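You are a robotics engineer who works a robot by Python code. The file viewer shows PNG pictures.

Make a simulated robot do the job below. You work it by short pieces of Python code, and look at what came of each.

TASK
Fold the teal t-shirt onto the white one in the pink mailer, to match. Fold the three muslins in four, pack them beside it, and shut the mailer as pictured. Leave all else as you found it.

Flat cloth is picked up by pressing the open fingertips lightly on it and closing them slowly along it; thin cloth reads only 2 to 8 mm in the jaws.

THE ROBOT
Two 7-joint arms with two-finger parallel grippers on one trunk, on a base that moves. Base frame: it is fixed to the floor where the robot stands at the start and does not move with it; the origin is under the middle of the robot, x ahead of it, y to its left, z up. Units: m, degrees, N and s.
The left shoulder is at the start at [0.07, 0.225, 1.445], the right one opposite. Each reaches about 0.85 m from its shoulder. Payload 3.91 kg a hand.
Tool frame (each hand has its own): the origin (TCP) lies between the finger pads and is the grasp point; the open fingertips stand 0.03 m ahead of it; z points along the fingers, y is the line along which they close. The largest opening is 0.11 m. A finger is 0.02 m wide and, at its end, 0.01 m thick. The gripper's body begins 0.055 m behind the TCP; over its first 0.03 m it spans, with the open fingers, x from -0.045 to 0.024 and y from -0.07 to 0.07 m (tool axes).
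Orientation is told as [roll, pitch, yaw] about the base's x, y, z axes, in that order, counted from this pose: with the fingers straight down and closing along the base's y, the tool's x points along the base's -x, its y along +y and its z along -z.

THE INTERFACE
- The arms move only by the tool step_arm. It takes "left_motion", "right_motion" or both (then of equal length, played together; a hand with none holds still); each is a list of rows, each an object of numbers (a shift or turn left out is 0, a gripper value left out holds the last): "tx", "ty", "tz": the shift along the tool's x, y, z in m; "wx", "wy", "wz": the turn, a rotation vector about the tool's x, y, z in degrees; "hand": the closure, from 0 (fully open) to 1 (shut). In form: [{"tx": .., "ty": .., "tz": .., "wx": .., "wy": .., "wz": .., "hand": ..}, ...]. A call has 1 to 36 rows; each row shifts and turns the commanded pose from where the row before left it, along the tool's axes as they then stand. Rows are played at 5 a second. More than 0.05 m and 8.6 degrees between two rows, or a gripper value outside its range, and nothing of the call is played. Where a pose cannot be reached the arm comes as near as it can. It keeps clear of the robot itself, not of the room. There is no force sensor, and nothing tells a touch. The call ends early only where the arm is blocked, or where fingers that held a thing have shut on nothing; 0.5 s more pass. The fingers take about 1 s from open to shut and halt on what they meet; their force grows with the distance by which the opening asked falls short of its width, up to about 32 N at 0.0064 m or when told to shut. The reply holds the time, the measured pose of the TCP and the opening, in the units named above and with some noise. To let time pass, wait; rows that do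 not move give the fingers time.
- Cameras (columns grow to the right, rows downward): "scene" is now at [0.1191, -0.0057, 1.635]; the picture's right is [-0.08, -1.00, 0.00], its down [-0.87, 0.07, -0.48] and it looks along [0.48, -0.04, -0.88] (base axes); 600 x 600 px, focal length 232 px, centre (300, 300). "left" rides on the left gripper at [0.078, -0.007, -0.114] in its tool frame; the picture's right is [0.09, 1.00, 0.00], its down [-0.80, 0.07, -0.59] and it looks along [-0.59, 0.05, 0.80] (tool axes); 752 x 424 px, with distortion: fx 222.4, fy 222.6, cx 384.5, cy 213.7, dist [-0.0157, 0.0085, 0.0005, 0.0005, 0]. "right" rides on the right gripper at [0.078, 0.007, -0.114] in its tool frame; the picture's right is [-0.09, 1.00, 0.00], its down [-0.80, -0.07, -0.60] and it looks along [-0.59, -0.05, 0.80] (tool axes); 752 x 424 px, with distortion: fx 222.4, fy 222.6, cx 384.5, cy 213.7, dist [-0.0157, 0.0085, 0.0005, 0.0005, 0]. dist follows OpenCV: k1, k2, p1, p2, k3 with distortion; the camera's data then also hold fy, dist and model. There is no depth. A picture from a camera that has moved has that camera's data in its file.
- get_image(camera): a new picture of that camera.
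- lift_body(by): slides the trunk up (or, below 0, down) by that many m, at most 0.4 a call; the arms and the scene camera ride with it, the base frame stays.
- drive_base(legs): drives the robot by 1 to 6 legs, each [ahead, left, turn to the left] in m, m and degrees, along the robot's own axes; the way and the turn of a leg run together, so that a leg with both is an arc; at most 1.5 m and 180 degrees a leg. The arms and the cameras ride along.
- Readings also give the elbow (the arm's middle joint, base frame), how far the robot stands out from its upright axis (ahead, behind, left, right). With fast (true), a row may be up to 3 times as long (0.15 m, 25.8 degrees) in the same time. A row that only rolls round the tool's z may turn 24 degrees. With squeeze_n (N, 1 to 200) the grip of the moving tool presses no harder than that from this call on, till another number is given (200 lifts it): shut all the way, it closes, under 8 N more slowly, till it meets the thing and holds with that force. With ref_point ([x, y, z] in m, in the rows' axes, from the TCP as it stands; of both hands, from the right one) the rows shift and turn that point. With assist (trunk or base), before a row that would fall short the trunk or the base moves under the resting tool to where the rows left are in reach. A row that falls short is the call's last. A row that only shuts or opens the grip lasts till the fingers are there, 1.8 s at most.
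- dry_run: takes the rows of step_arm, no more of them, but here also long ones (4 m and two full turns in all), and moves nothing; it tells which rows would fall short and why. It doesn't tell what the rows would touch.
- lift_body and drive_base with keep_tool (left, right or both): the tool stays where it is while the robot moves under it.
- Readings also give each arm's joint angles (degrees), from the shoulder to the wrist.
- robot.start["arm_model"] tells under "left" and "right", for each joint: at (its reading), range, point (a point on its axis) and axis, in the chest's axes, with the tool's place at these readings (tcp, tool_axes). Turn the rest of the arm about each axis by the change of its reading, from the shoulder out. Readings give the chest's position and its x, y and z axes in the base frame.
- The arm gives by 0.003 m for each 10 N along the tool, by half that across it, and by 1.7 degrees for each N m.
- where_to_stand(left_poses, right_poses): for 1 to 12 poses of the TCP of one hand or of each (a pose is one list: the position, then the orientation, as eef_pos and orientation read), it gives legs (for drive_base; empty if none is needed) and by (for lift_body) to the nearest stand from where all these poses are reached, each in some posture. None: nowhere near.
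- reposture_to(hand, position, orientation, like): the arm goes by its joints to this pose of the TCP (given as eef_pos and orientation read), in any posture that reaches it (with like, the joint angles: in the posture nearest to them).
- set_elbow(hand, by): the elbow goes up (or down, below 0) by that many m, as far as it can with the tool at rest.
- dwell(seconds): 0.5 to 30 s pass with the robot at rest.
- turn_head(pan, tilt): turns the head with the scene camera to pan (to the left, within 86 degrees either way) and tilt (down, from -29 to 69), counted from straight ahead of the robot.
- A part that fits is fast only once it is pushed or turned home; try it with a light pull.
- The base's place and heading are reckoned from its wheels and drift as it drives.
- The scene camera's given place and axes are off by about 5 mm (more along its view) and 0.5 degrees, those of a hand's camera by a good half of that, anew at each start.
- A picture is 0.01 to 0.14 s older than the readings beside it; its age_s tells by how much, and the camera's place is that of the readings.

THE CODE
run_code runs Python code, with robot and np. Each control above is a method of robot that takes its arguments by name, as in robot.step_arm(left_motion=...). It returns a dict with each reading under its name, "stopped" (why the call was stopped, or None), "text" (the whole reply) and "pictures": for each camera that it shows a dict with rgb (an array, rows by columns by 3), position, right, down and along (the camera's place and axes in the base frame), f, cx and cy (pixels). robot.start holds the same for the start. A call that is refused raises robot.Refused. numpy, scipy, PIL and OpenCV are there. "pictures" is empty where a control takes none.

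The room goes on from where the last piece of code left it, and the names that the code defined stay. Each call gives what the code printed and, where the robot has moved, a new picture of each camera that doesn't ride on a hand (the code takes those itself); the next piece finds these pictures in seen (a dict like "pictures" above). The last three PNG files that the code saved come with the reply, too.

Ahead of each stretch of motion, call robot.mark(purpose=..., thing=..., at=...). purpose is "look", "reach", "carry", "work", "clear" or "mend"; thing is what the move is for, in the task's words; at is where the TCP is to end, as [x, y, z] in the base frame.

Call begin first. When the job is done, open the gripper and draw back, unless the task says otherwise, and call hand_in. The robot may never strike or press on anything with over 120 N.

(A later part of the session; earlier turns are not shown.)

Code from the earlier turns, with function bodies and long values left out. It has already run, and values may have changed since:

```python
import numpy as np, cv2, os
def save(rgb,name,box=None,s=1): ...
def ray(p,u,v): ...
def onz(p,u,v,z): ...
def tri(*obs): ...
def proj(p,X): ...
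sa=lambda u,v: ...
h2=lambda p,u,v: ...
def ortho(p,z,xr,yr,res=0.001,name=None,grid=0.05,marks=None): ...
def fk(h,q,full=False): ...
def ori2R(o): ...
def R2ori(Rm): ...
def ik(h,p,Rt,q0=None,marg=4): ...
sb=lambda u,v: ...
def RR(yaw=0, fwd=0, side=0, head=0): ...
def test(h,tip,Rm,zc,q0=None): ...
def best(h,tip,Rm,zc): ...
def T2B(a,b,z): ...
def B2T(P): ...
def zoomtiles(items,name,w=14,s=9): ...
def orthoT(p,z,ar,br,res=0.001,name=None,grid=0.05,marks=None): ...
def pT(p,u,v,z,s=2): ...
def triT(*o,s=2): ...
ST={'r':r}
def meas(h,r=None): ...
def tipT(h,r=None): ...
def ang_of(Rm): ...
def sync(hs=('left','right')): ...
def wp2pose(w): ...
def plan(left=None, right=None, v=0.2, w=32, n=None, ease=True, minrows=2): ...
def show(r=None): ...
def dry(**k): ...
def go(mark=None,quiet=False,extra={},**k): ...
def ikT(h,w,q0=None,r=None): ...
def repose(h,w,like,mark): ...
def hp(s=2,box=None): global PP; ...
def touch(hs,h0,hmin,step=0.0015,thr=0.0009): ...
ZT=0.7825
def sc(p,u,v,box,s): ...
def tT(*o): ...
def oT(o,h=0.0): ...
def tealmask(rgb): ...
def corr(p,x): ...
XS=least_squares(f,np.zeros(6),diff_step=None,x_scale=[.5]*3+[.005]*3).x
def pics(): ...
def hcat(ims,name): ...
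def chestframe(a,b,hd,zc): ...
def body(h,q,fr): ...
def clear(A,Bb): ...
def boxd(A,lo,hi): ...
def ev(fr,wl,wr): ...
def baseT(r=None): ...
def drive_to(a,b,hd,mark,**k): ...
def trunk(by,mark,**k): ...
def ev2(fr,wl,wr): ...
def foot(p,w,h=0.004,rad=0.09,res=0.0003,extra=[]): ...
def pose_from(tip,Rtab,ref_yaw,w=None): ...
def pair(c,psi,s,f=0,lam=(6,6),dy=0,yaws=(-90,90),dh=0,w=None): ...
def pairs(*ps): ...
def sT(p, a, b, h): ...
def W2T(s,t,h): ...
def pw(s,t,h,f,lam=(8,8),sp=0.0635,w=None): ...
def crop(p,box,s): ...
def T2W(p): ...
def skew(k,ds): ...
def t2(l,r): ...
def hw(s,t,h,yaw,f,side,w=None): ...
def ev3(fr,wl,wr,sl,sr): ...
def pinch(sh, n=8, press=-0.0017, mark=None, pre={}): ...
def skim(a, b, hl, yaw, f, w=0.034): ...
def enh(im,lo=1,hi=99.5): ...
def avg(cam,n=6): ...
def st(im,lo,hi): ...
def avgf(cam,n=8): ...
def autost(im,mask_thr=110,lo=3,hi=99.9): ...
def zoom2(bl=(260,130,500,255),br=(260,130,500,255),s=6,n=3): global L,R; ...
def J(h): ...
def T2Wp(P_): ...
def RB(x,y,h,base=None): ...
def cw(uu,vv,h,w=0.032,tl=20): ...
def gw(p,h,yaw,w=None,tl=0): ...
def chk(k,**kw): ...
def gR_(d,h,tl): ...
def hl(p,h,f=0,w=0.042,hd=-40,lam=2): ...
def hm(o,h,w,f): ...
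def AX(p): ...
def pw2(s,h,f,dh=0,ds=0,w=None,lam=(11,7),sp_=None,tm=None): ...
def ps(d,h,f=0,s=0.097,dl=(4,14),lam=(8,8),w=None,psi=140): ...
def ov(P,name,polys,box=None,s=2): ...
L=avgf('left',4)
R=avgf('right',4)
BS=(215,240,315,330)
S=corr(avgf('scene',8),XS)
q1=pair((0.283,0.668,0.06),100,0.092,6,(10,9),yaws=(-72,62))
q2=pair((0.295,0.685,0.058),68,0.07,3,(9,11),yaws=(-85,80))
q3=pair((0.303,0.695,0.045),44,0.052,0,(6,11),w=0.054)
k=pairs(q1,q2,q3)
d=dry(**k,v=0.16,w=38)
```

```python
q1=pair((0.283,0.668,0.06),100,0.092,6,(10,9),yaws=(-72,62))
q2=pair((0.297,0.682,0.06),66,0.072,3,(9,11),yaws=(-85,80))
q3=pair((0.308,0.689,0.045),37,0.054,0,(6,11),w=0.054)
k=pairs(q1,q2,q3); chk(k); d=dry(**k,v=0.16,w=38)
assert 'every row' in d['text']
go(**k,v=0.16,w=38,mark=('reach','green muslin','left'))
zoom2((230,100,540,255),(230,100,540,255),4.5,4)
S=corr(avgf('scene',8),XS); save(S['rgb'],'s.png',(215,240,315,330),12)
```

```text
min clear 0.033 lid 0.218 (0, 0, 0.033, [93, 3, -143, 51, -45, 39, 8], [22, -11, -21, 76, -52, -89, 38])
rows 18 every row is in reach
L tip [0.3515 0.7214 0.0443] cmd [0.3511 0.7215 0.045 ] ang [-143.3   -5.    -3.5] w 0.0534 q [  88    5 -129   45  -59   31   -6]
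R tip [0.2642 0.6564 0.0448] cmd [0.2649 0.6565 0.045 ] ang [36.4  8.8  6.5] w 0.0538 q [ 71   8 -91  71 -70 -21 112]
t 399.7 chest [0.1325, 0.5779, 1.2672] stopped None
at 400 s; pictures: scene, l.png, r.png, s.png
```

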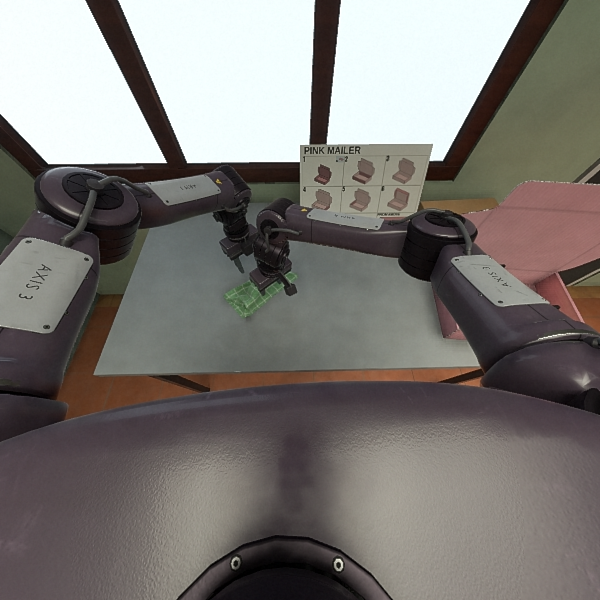

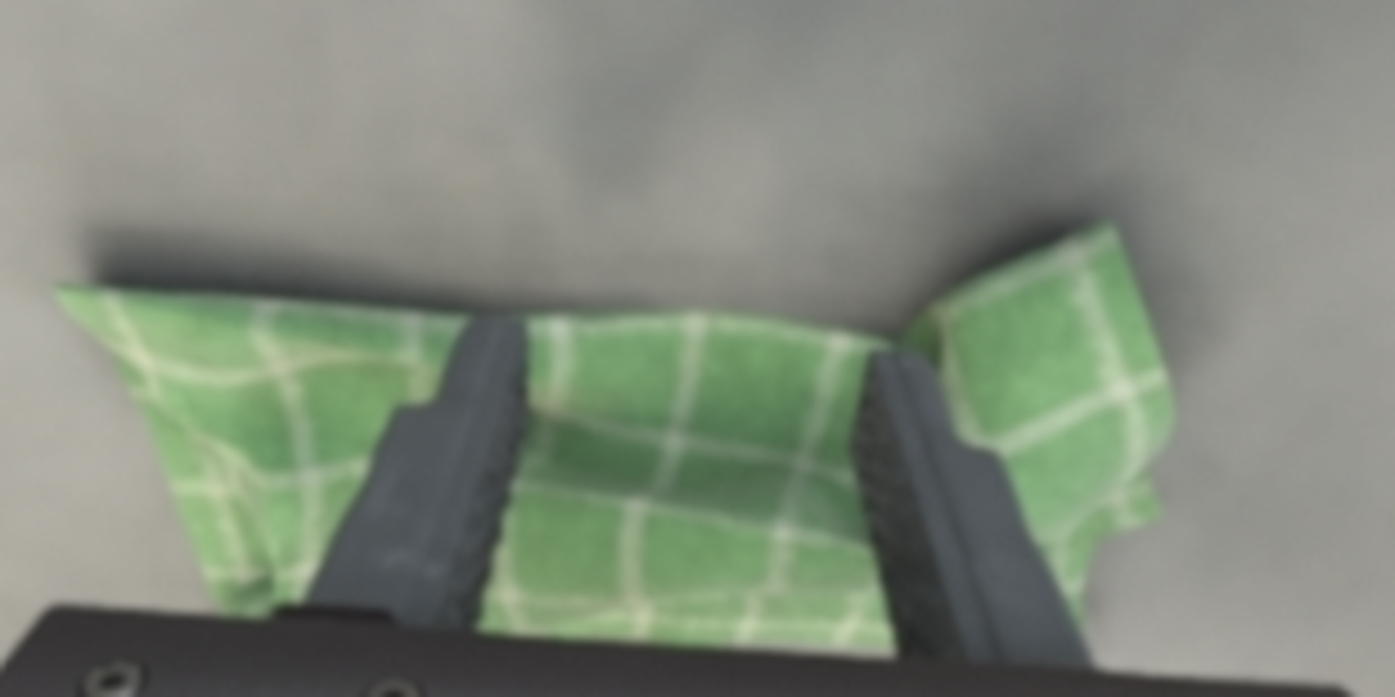

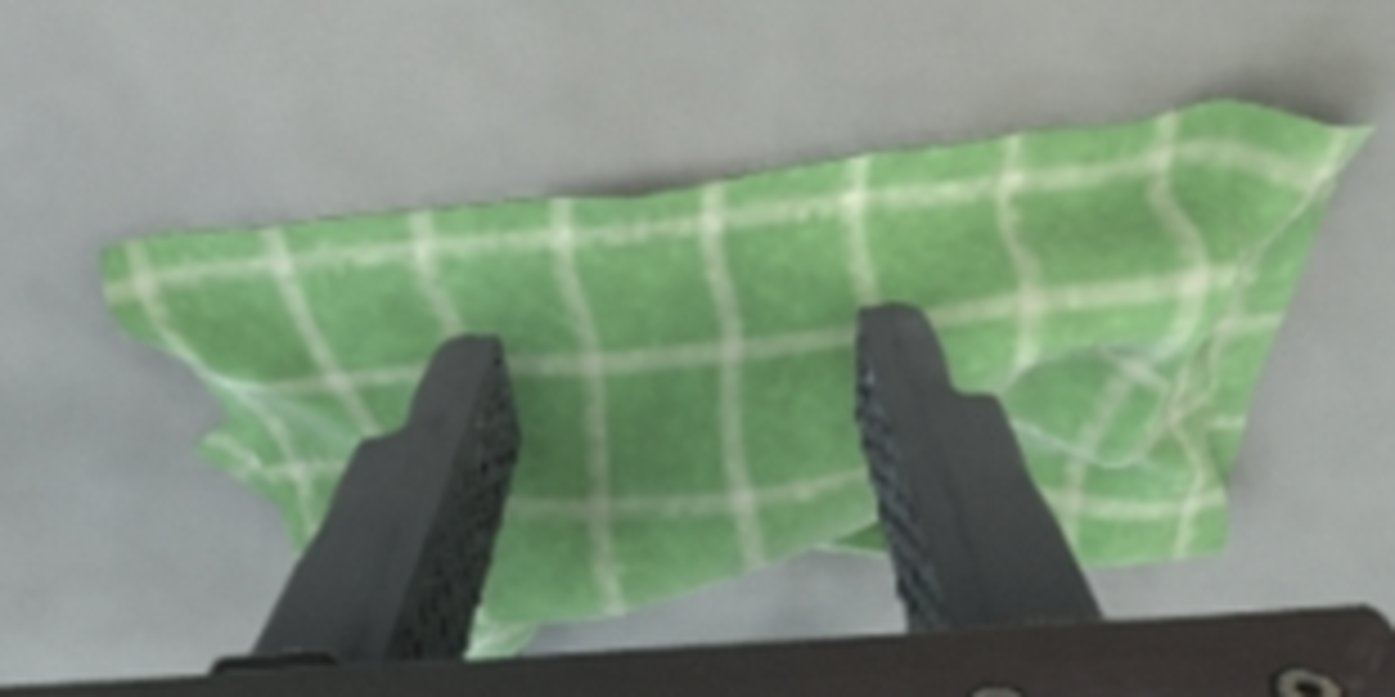

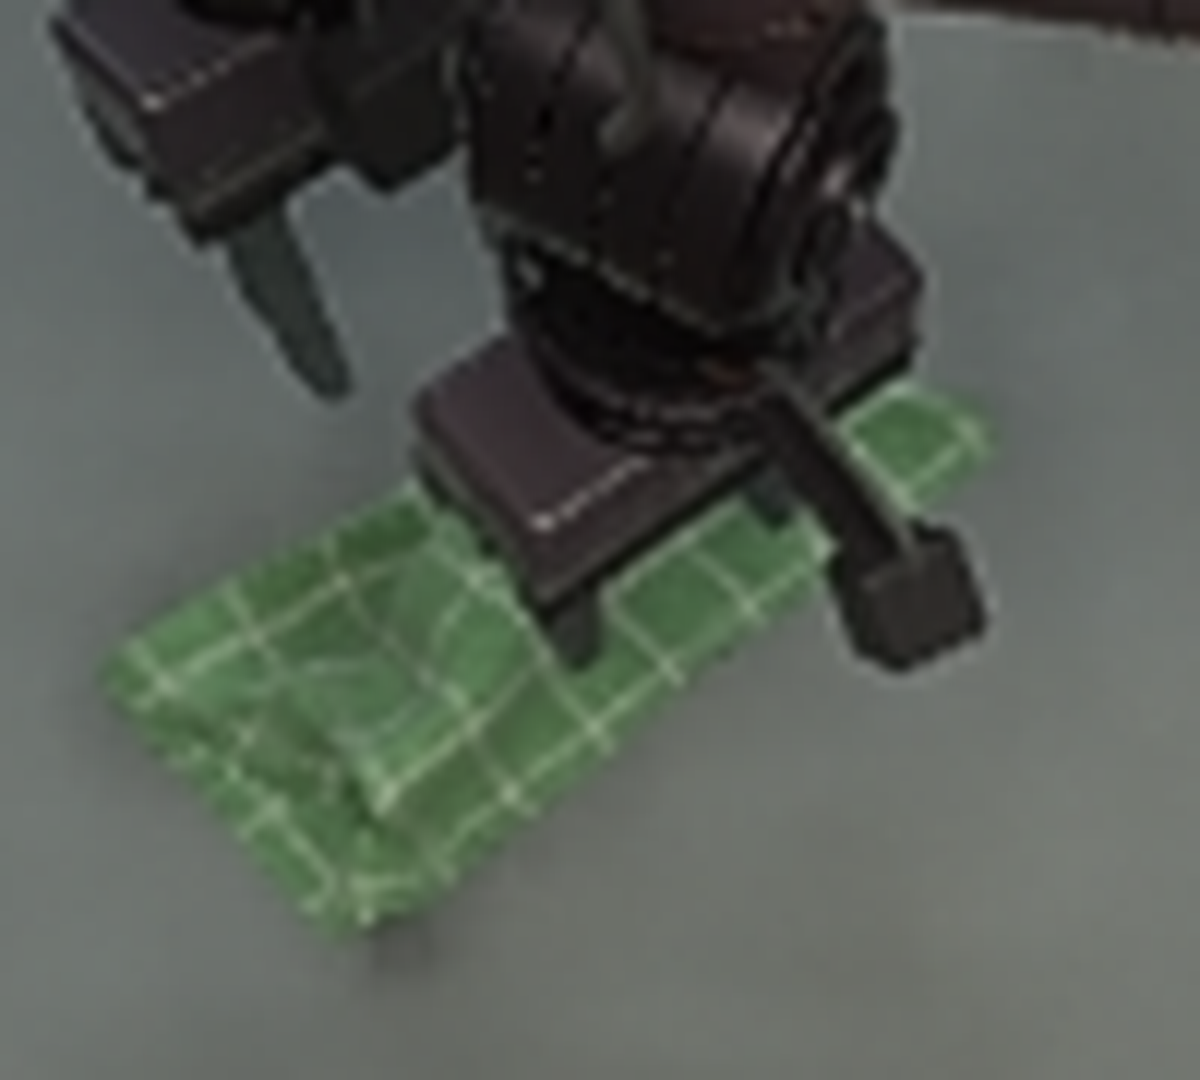

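```python
B=(230,100,540,255)
u36=np.array([np.cos(np.radians(36)),np.sin(np.radians(36)),0]); v36=np.array([-u36[1],u36[0],0]); O5=np.array([0.268,0.652,0])
def dt(p): return np.array([(p-O5)@u36,(p-O5)@v36,p[2]]).round(4)
for nm,uv in (('fold',(697,318)),('valley',(675,440)),('crest',(637,505)),('n',(632,600)),('n2',(640,620)),('fold4',(560,322)),('fold6',(835,340)),('crest6',(782,530)),('Lend',(55,287)),('Rend',(1112,225))):
    print('L',nm,[dt(oT(sc(L,*uv,B,4.5),h))[:2].tolist() for h in (0.003,0.012,0.022,0.032)])
for nm,uv in (('edge',(712,183)),('l9',(712,218)),('l8',(730,348)),('l7',(738,502)),('sil',(755,565)),('c9',(103,247)),('c1',(1375,127)),('e6',(562,198)),('e4',(860,157))):
    print('R',nm,[dt(oT(sc(R,*uv,B,4.5),h))[:2].tolist() for h in (0.003,0.012,0.022,0.032)])
X,e=tT(sc(L,632,600,B,4.5),sc(R,738,502,B,4.5)); print(dt(X),e)
```

```text
L fold [[0.0934, 0.0063], [0.0988, 0.0068], [0.1049, 0.0073], [0.111, 0.0078]]
L valley [[0.0614, 0.008], [0.0686, 0.0084], [0.0765, 0.0088], [0.0844, 0.0091]]
L crest [[0.0409, 0.0153], [0.0491, 0.0153], [0.0582, 0.0152], [0.0672, 0.0152]]
L n [[0.0076, 0.0145], [0.0175, 0.0145], [0.0284, 0.0146], [0.0394, 0.0145]]
L n2 [[-0.0, 0.0119], [0.0103, 0.0121], [0.0216, 0.0122], [0.033, 0.0125]]
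L fold4 [[0.0893, 0.034], [0.095, 0.0331], [0.1014, 0.032], [0.1076, 0.0309]]
L fold6 [[0.0913, -0.0224], [0.0969, -0.0205], [0.1031, -0.0184], [0.1093, -0.0163]]
L crest6 [[0.0368, -0.0202], [0.0452, -0.0184], [0.0545, -0.0164], [0.0638, -0.0144]]
L Lend [[0.0864, 0.1355], [0.0922, 0.1293], [0.0987, 0.1225], [0.1053, 0.1156]]
L Rend [[0.1222, -0.0693], [0.1262, -0.065], [0.1307, -0.0602], [0.1351, -0.0554]]
R edge [[-0.0108, 0.0106], [-0.0159, 0.0107], [-0.0214, 0.0107], [-0.0269, 0.0108]]
R l9 [[-0.0037, 0.0102], [-0.0091, 0.0103], [-0.0151, 0.0104], [-0.021, 0.0104]]
R l8 [[0.0273, 0.0122], [0.0202, 0.0121], [0.0124, 0.0121], [0.0046, 0.0121]]
R l7 [[0.0746, 0.012], [0.065, 0.0119], [0.0544, 0.0119], [0.0438, 0.0119]]
R sil [[0.0991, 0.0155], [0.0882, 0.0153], [0.0761, 0.0151], [0.0641, 0.0149]]
R c9 [[-0.007, -0.1063], [-0.0123, -0.1], [-0.018, -0.093], [-0.0238, -0.086]]
R c1 [[-0.0127, 0.1287], [-0.0175, 0.1225], [-0.023, 0.1156], [-0.0284, 0.1085]]
R e6 [[-0.01, -0.0172], [-0.0151, -0.0156], [-0.0206, -0.0139], [-0.0263, -0.0122]]
R e4 [[-0.0138, 0.0375], [-0.0187, 0.0361], [-0.0241, 0.0346], [-0.0294, 0.033]]
[0.0416 0.0133 0.034 ] [0.0013, 0.0013]
at 400 s; pictures: none, as the robot has not moved
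```

```python
def gl(d,v,h,lam,w=None): return gw((O5+d*u36+v*v36)[:2],h,36-180,w,lam)
def gr(d,v,h,lam,w=None): return gw((O5+d*u36+v*v36)[:2],h,36,w,lam)
k=dict(left=[gl(0.088,0.007,0.035,8),gl(0.079,0.007,0.014,9),gl(0.079,0.007,0.0065,9)],right=[gr(0.012,0.006,0.025,24),gr(0.019,0.006,0.006,28),gr(0.020,0.006,0.0015,28)])
chk(k); d=dry(**k,v=0.08)
```

```text
min clear 0.041 lid 0.148 (0, 0, 0.041, [83, 3, -129, 43, -57, 31, -5], [65, 16, -99, 79, -41, -31, 103])
rows 5 every row is in reach
at 400 s; pictures: scene
```

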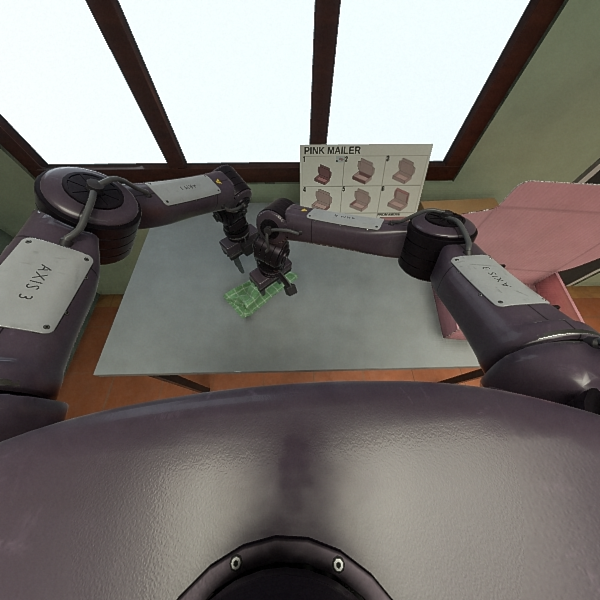

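```python
k=dict(left=[gl(0.088,0.007,0.035,6),gl(0.079,0.007,0.014,6),gl(0.078,0.007,0.002,6)],right=[gr(0.012,0.006,0.025,21),gr(0.018,0.006,0.006,24),gr(0.019,0.006,0.001,24)])
chk(k); d=dry(**k,v=0.07); assert 'every row' in d['text']
go(**k,v=0.07,mark=('work','green muslin','left'))
zoom2((230,100,540,255),(230,100,540,255),4.5,4)
```

```text
min clear 0.032 lid 0.155 (0, 0, 0.032, [83, 4, -128, 47, -56, 26, -3], [65, 13, -97, 76, -47, -29, 105])
rows 6 every row is in reach
L tip [0.3269 0.7043 0.0013] cmd [0.327  0.7035 0.002 ] ang [-143.9   -4.8   -3.5] w 0.0534 q [  83    5 -127   47  -56   25   -3]
R tip [0.2791 0.6683 0.0035] cmd [0.2798 0.668  0.001 ] ang [33.4 20.1 14. ] w 0.0538 q [ 65  14 -96  77 -47 -30 104]
t 402.0 chest [0.1319, 0.5775, 1.2672] stopped None
at 402 s; pictures: scene, l.png, r.png
```

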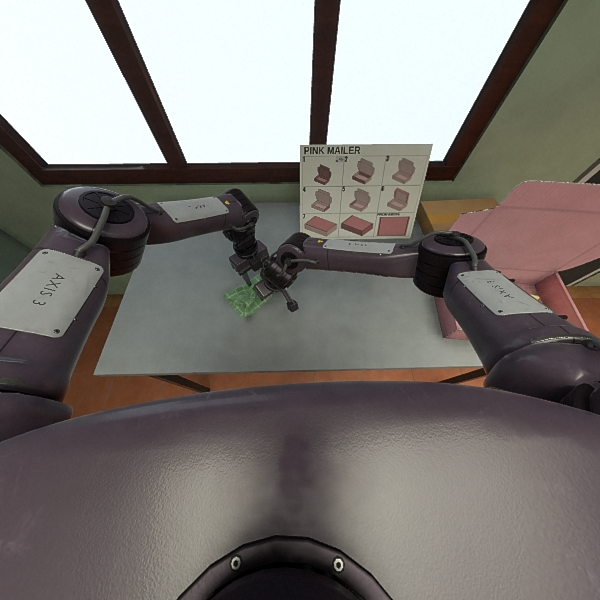

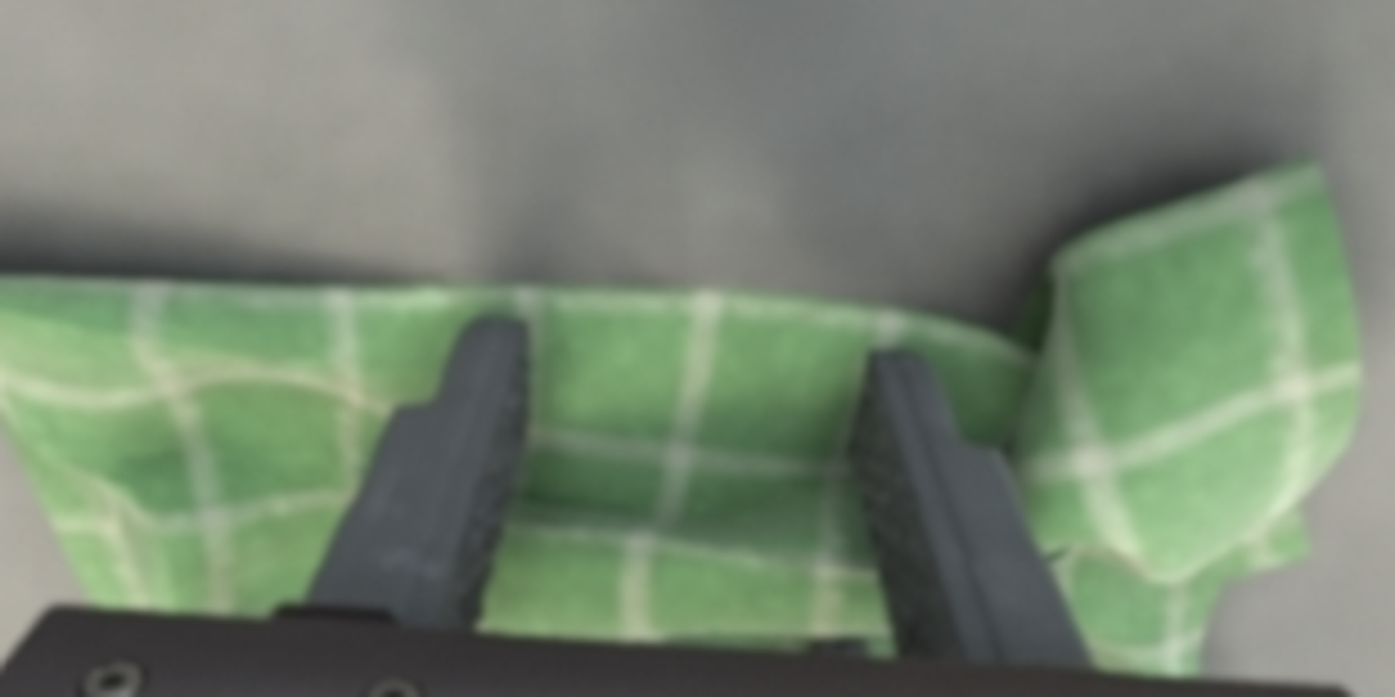

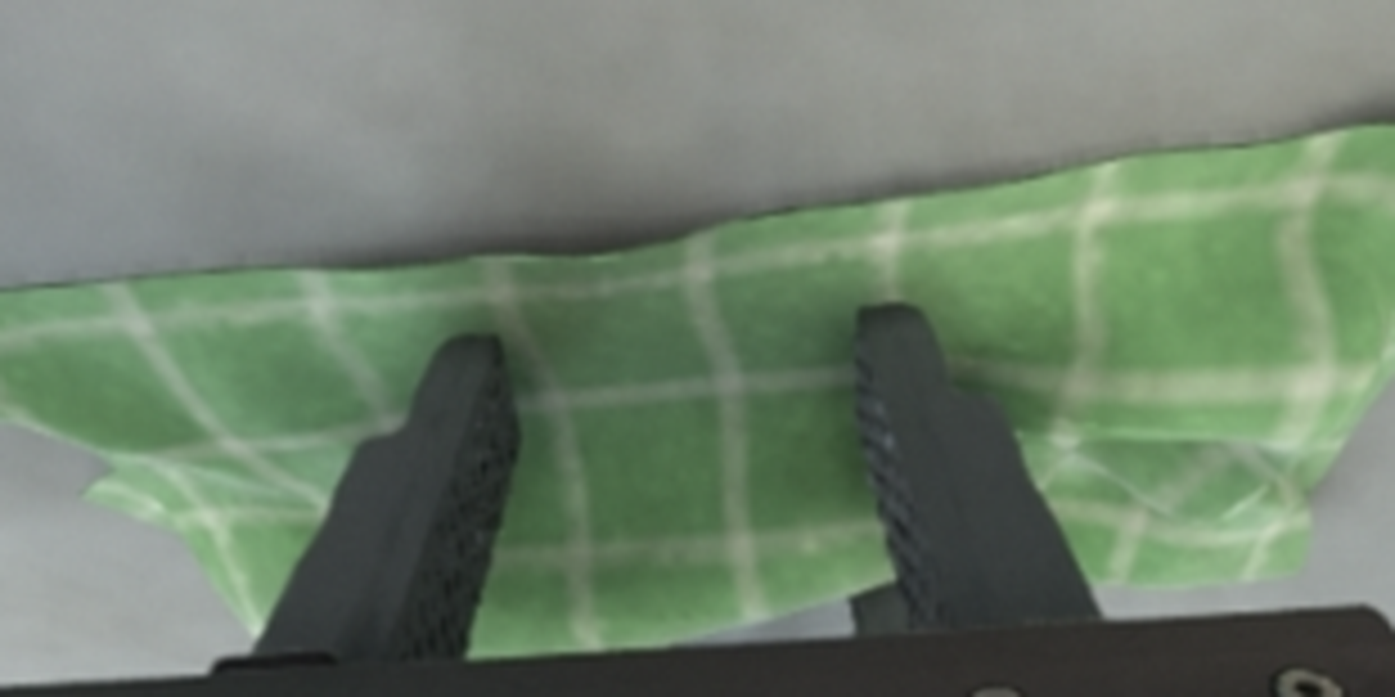

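```python
k=dict(left=[gl(0.080,0.007,0.0003,5),gl(0.108,0.007,0.0003,0)])
d=dry(**k,v=0.05); assert 'every row' in d['text']
go(**k,v=0.05,mark=('work','green muslin','left'))
zoom2((230,100,540,255),(230,100,540,255),4.5,4)
```

```text
rows 5 every row is in reach
L tip [ 3.511e-01  7.215e-01 -2.000e-04] cmd [3.513e-01 7.211e-01 3.000e-04] ang [-143.9   -0.     0. ] w 0.0534 q [  82    4 -126   44  -58   19   -6]
R tip [0.2792 0.6684 0.0035] cmd [0.2798 0.668  0.001 ] ang [33.5 20.  14.1] w 0.0538 q [ 64  14 -96  77 -47 -30 104]
t 403.4 chest [0.1317, 0.5775, 1.2675] stopped None
at 403 s; pictures: scene, l.png, r.png
```

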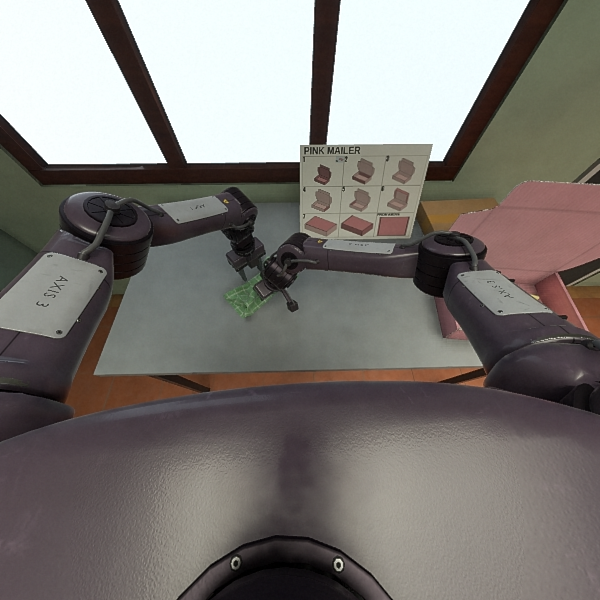

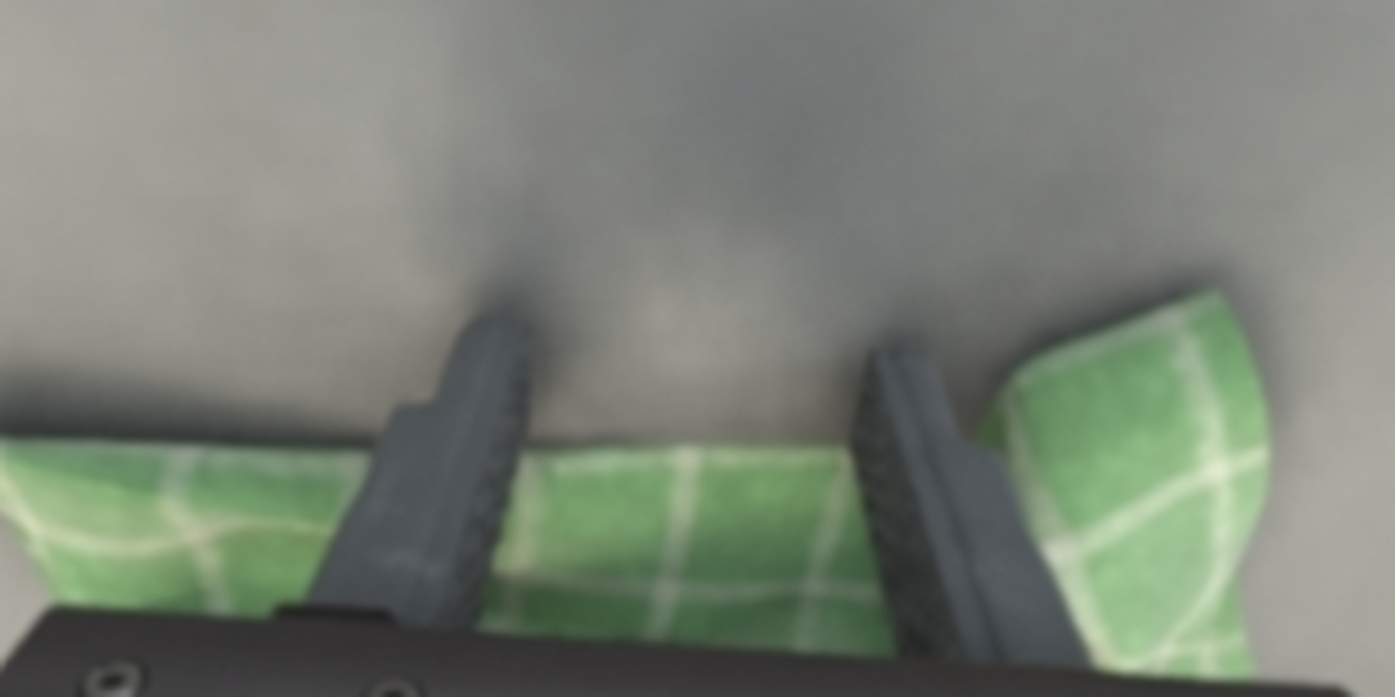

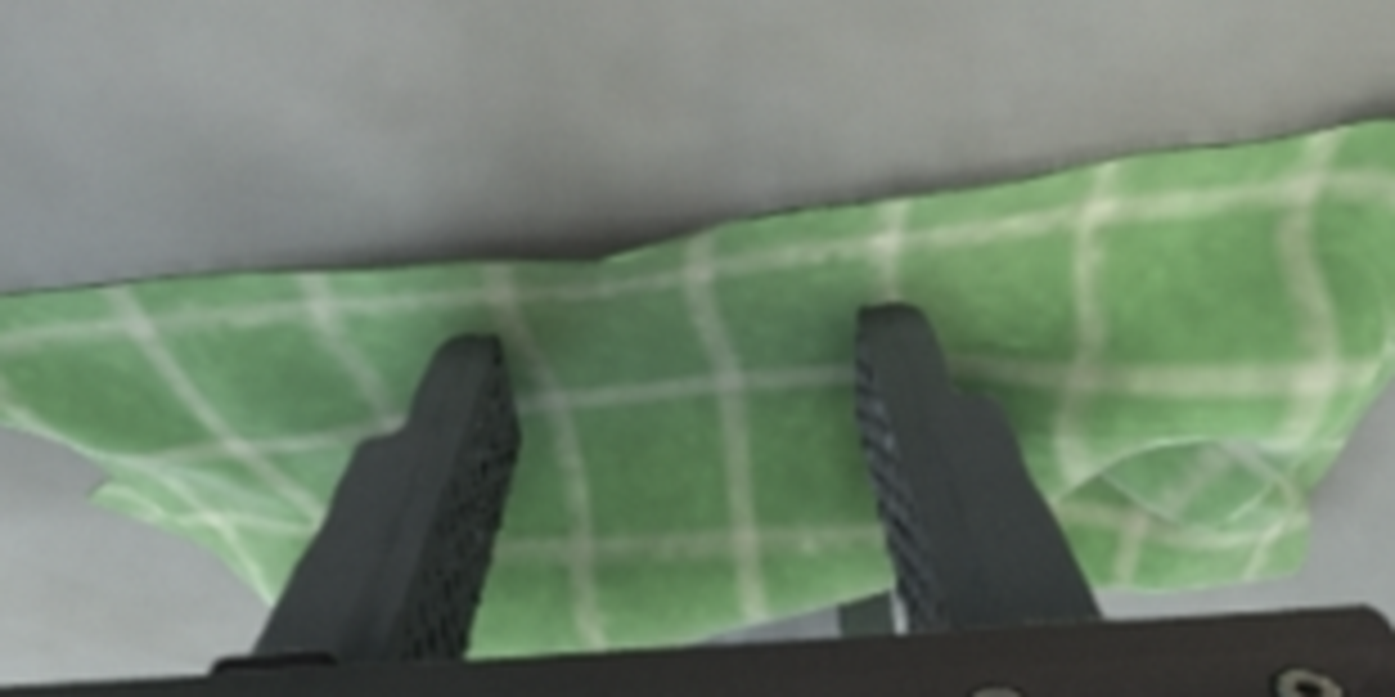

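```python
k=dict(left=[gl(0.112,0.010,0.035,6),pair((0.297,0.682,0.06),66,0.074,3,(9,11),yaws=(-85,80))[0],pair((0.280,0.668,0.058),100,0.09,5,(10,9),yaws=(-70,62))[0],gw((0.207,0.737),0.036,-9,0.044,5)],
       right=[gr(0.008,0.002,0.035,16),pair((0.297,0.682,0.06),66,0.074,3,(9,11),yaws=(-85,80))[1],pair((0.280,0.668,0.045),100,0.09,5,(10,9),yaws=(-70,62))[1],gw((0.327,0.587),0.02,81,0.042,6)])
chk(k); d=dry(**k,v=0.16,w=38); assert 'every row' in d['text']
go(**k,v=0.16,w=38,mark=('mend','green muslin','left'))
zoom2((260,100,500,255),(260,100,500,255),5.5,4)
S=corr(avgf('scene',8),XS); save(S['rgb'],'s.png',(215,240,315,330),12)
```

```text
min clear 0.055 lid 0.135 (0, 0, 0.063, [68, 36, -91, 96, -74, -22, 138], [77, 3, -104, 47, -65, 4, 55])
rows 24 every row is in reach
L tip [0.2078 0.7374 0.0355] cmd [0.207 0.737 0.036] ang [-8.8  5.1 -0.8] w 0.0437 q [ 70  37 -93  97 -73 -22 138]
R tip [0.3265 0.5874 0.02  ] cmd [0.327 0.587 0.02 ] ang [80.9  0.9  6.1] w 0.0429 q [  76    4 -101   48  -66    1   54]
t 409.4 chest [0.132, 0.5782, 1.2674] stopped None
at 409 s; pictures: scene, l.png, r.png, s.png
```

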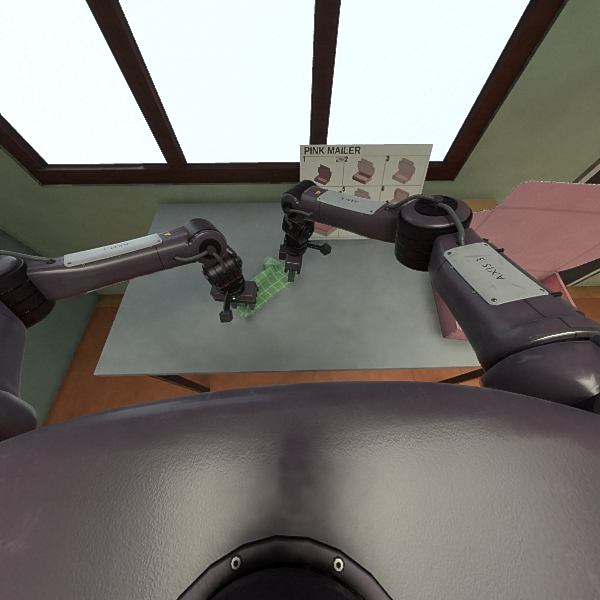

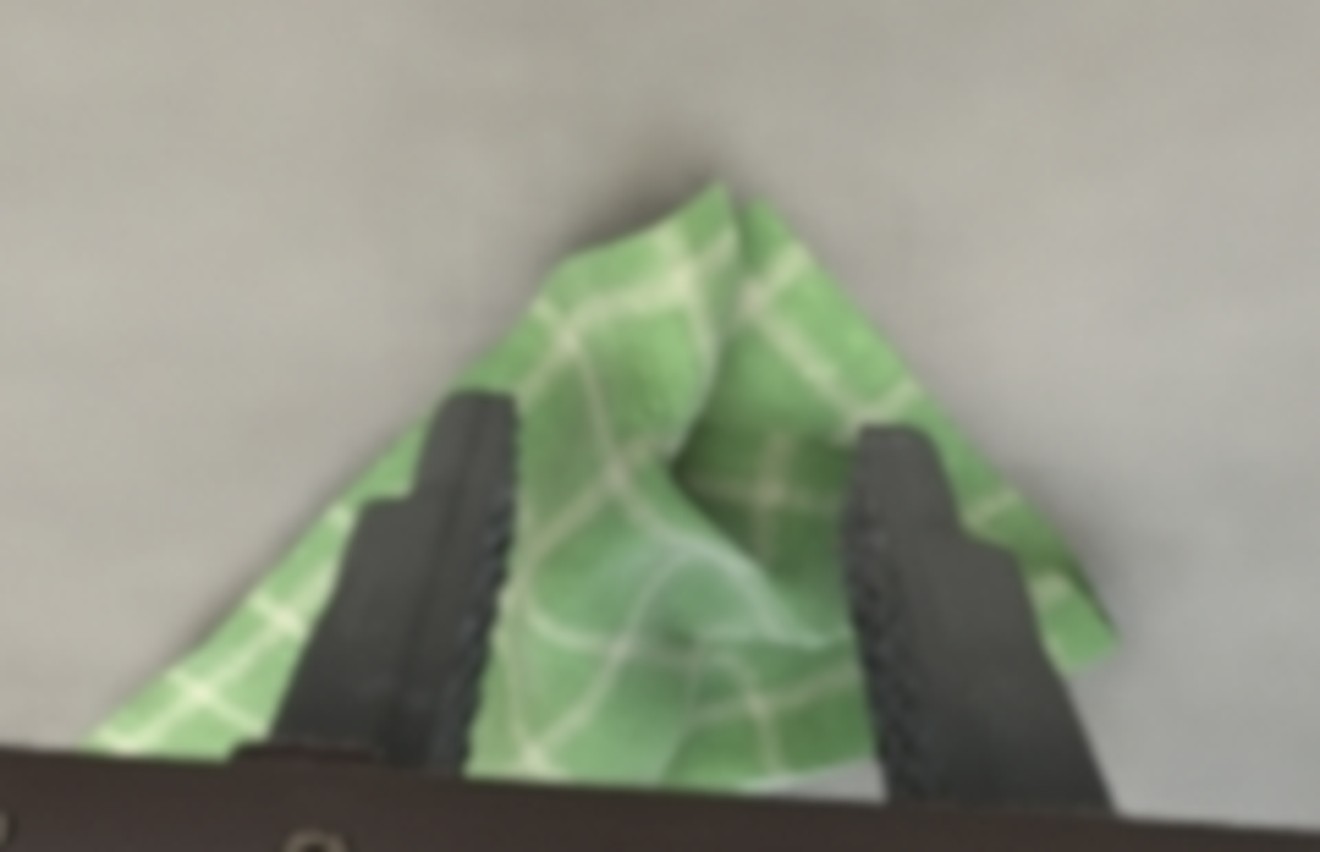

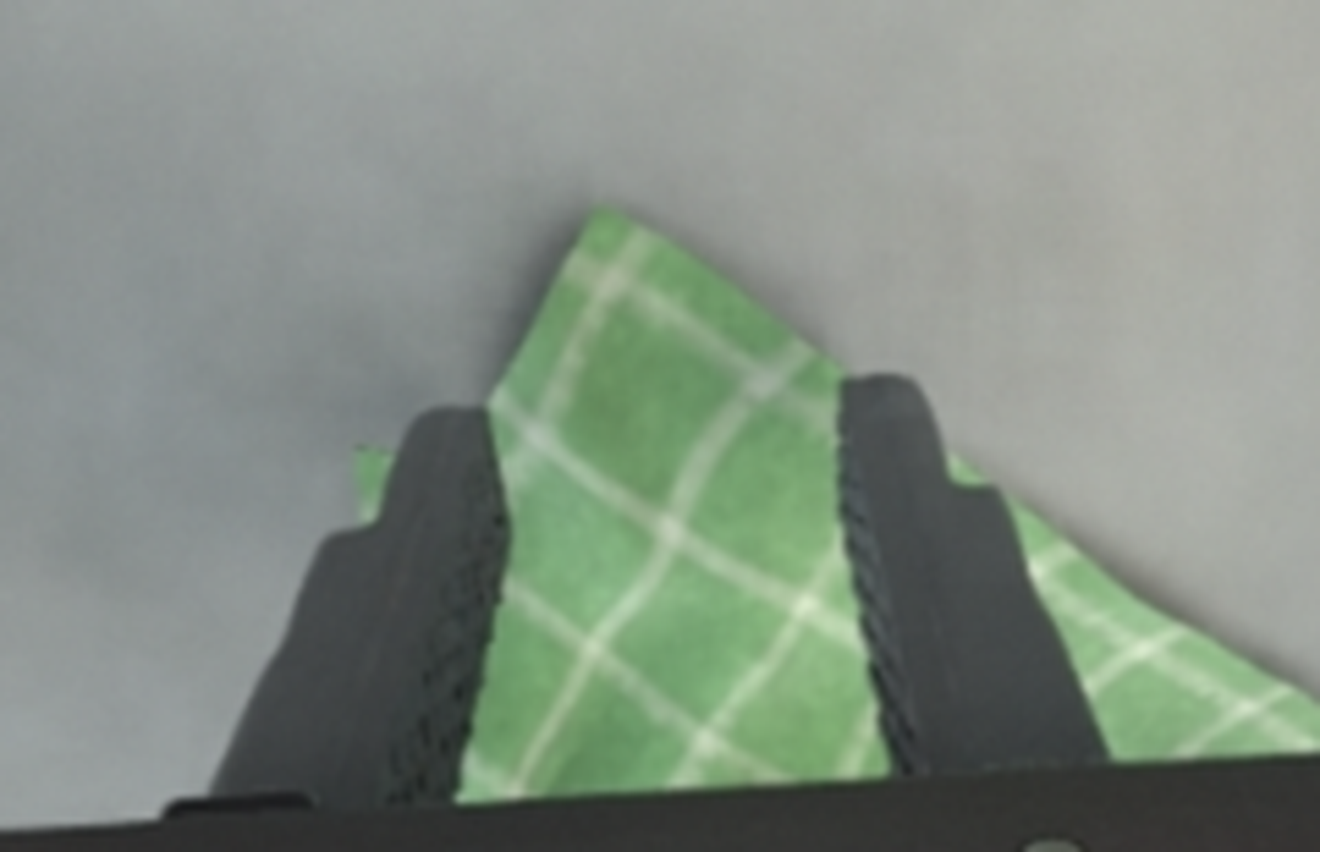

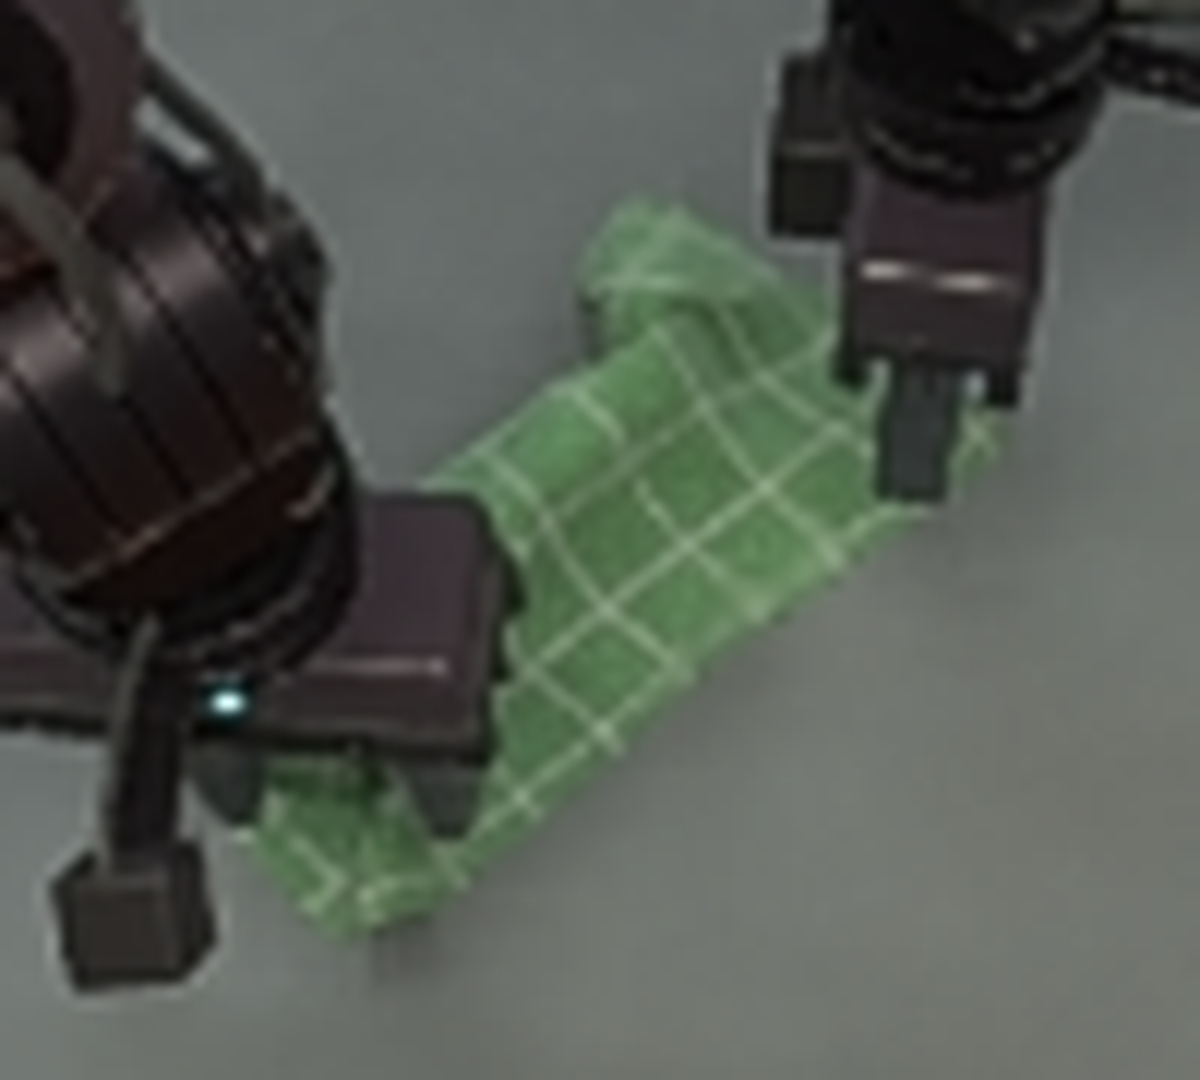

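```python
B=(260,100,500,255)
for nm,uv in (('corner',(722,185)),('11',(690,280)),('21',(568,338)),('22',(617,478)),('apex',(675,460)),('lowcorner',(755,200)),('low11',(752,300)),('side7',(770,440))):
    print('L',nm,[oT(sc(L,*uv,B,5.5),h)[:2].round(3).tolist() for h in (0.003,0.012,0.022,0.032)])
for nm,uv in (('corner',(603,205)),('11',(612,283)),('21',(765,382)),('12',(540,435)),('22',(672,530)),('low',(357,450))):
    print('R',nm,[oT(sc(R,*uv,B,5.5),h)[:2].round(3).tolist() for h in (0.003,0.012)])
for uv in ((372,895),(447,862),(385,810)): print('S',[oT(sc(S,*uv,BS,12),h)[:2].round(3).tolist() for h in (0.003,0.012,0.022,0.032)])
```

```text
L corner [[0.184, 0.744], [0.18, 0.744], [0.176, 0.744], [0.172, 0.744]]
L 11 [[0.198, 0.738], [0.194, 0.739], [0.189, 0.739], [0.184, 0.74]]
L 21 [[0.206, 0.719], [0.202, 0.721], [0.196, 0.722], [0.191, 0.724]]
L 22 [[0.232, 0.724], [0.226, 0.725], [0.219, 0.726], [0.212, 0.728]]
L apex [[0.23, 0.734], [0.223, 0.735], [0.217, 0.735], [0.21, 0.736]]
L lowcorner [[0.186, 0.748], [0.183, 0.748], [0.179, 0.748], [0.174, 0.748]]
L low11 [[0.202, 0.748], [0.197, 0.747], [0.192, 0.747], [0.187, 0.747]]
L side7 [[0.226, 0.75], [0.221, 0.749], [0.214, 0.749], [0.208, 0.749]]
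R corner [[0.33, 0.559], [0.328, 0.555]]
R 11 [[0.332, 0.57], [0.33, 0.565]]
R 21 [[0.315, 0.59], [0.314, 0.584]]
R 12 [[0.349, 0.59], [0.346, 0.585]]
R 22 [[0.334, 0.612], [0.333, 0.605]]
R low [[0.376, 0.586], [0.372, 0.58]]
S [[0.198, 0.741], [0.193, 0.739], [0.188, 0.737], [0.184, 0.734]]
S [[0.206, 0.721], [0.201, 0.72], [0.196, 0.718], [0.192, 0.716]]
S [[0.222, 0.738], [0.218, 0.736], [0.213, 0.734], [0.207, 0.732]]
at 409 s; pictures: none, as the robot has not moved
```

```python
PL=(0.207,0.731); PR=(0.332,0.588)
k=dict(left=[gw(PL,0.022,-17,0.038,4),gw(PL,0.004,-19,0.038,3)],right=[gw(PR,0.009,86,0.042,5),gw(PR,-0.0022,87,0.042,4)],n=4)
assert 'every row' in dry(**k)['text']
go(**k,mark=('mend','green muslin','left'))
zoom2(s=5)
```

```text
rows 4 every row is in reach
L tip [0.2078 0.731  0.0036] cmd [0.207 0.731 0.004] ang [-18.7   2.8  -1. ] w 0.0386 q [ 68  33 -95  91 -70 -21 126]
R tip [ 0.3322  0.5884 -0.0008] cmd [ 0.332   0.588  -0.0022] ang [87.1  0.3  3.9] w 0.0425 q [  74   -3 -106   36  -66    5   45]
t 411.7 chest [0.1318, 0.5781, 1.2674] stopped None
at 412 s; pictures: scene, l.png, r.png
```

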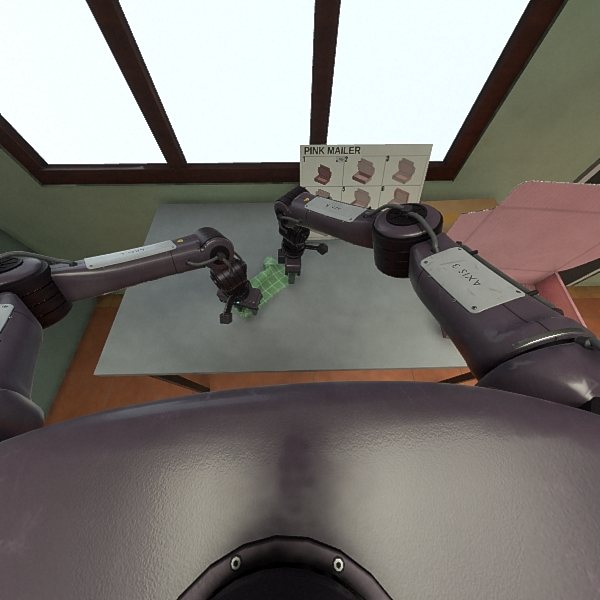

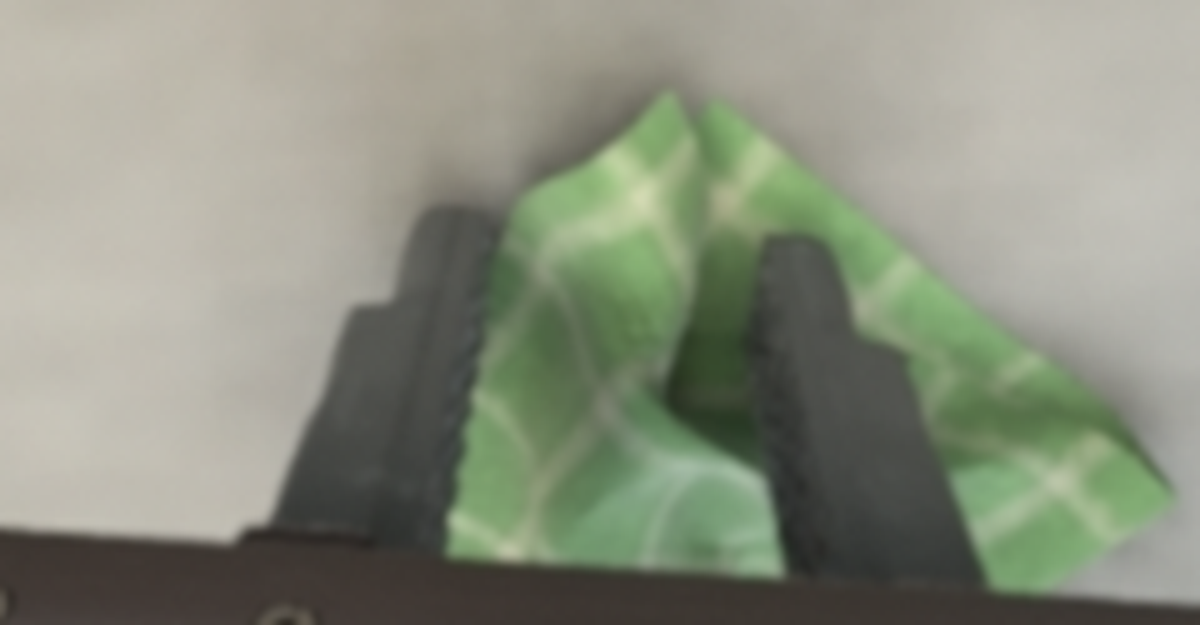

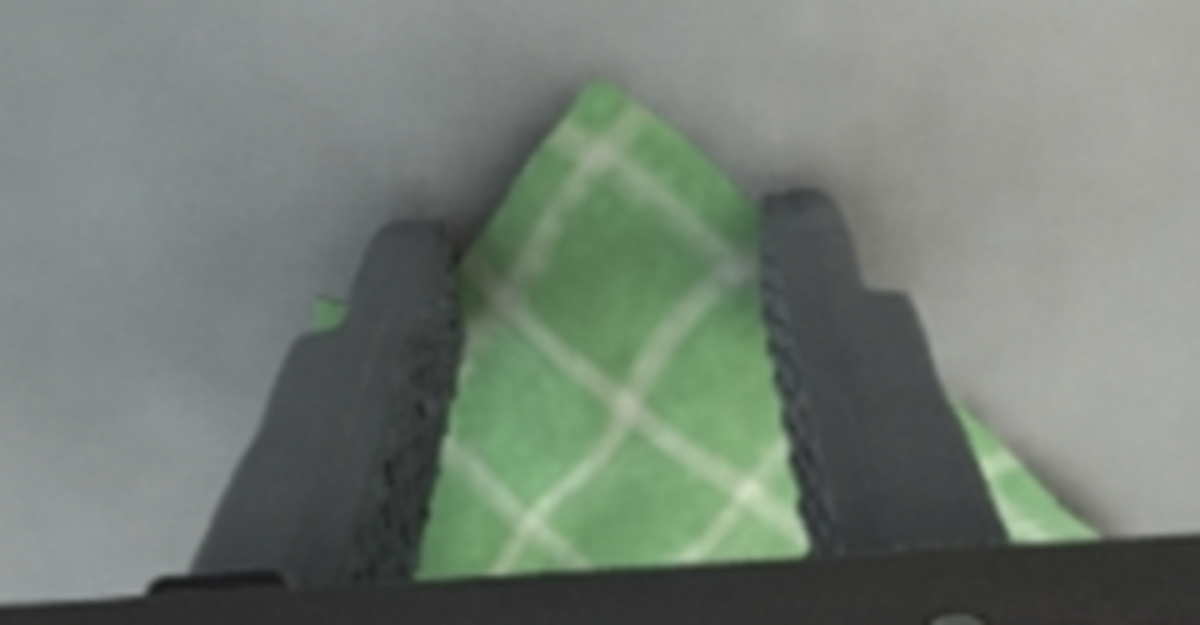

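```python
go(left=[None,None,None,None,None,None,0.0],right=[None,None,None,None,None,None,0.0],n=5,ease=False,mark=('mend','green muslin','left'))
u38=np.array([np.cos(np.radians(40)),np.sin(np.radians(40)),0]); HC=np.array([0.325,0.69,0])
def ph(d,h,f=0,s=0.095,dl=(20,24),lam=(8,8),w=None,psi=130): return pair(HC+d*u38+[0,0,h],psi,s,f,lam,yaws=(-90+dl[0],90-dl[1]),w=w)
k=pairs(ph(-0.055,0.04,3,dl=(28,38),lam=(6,5)),ph(-0.02,0.14,6,dl=(24,32),lam=(12,9)),ph(0,0.258,10,lam=(18,14)))
chk(k); d=dry(**k,v=0.18)
lay=[ph(-0.012,0.228,9,lam=(17,13)),ph(-0.065,0.175,7,lam=(15,11)),ph(-0.125,0.11,5,dl=(24,28),lam=(12,8)),ph(-0.185,0.055,0,dl=(28,34),lam=(9,6)),ph(-0.23,0.024,-4,dl=(32,38),lam=(8,5))]
k2=dict(left=k['left']+[p[0] for p in lay],right=k['right']+[p[1] for p in lay]); chk(k2); d=dry(**k2,v=0.18)
zoom2(s=4)
```

```text
L tip [0.2081 0.7308 0.0039] cmd [0.207 0.731 0.004] ang [-19.2   3.2  -1.4] w 0.0023 q [ 68  34 -95  91 -69 -21 125]
R tip [ 0.331   0.5895 -0.0006] cmd [ 0.332   0.588  -0.0022] ang [87.1  0.   4.2] w 0.002 q [  74   -2 -106   37  -66    5   45]
t 414.5 chest [0.1316, 0.5781, 1.2675] stopped None
min clear 0.072 lid 0.198 (0, 0, 0.135, [96, 50, -87, 113, -80, -7, 121], [100, -5, -107, 30, -80, 35, 21])
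rows 9 every row is in reach
min clear 0.072 lid 0.129 (0, 0, 0.082, [67, 25, -100, 108, -68, -27, 150], [79, 30, -106, 85, -70, -2, 53])
rows 18 every row is in reach
at 415 s; pictures: scene, l.png, r.png
```

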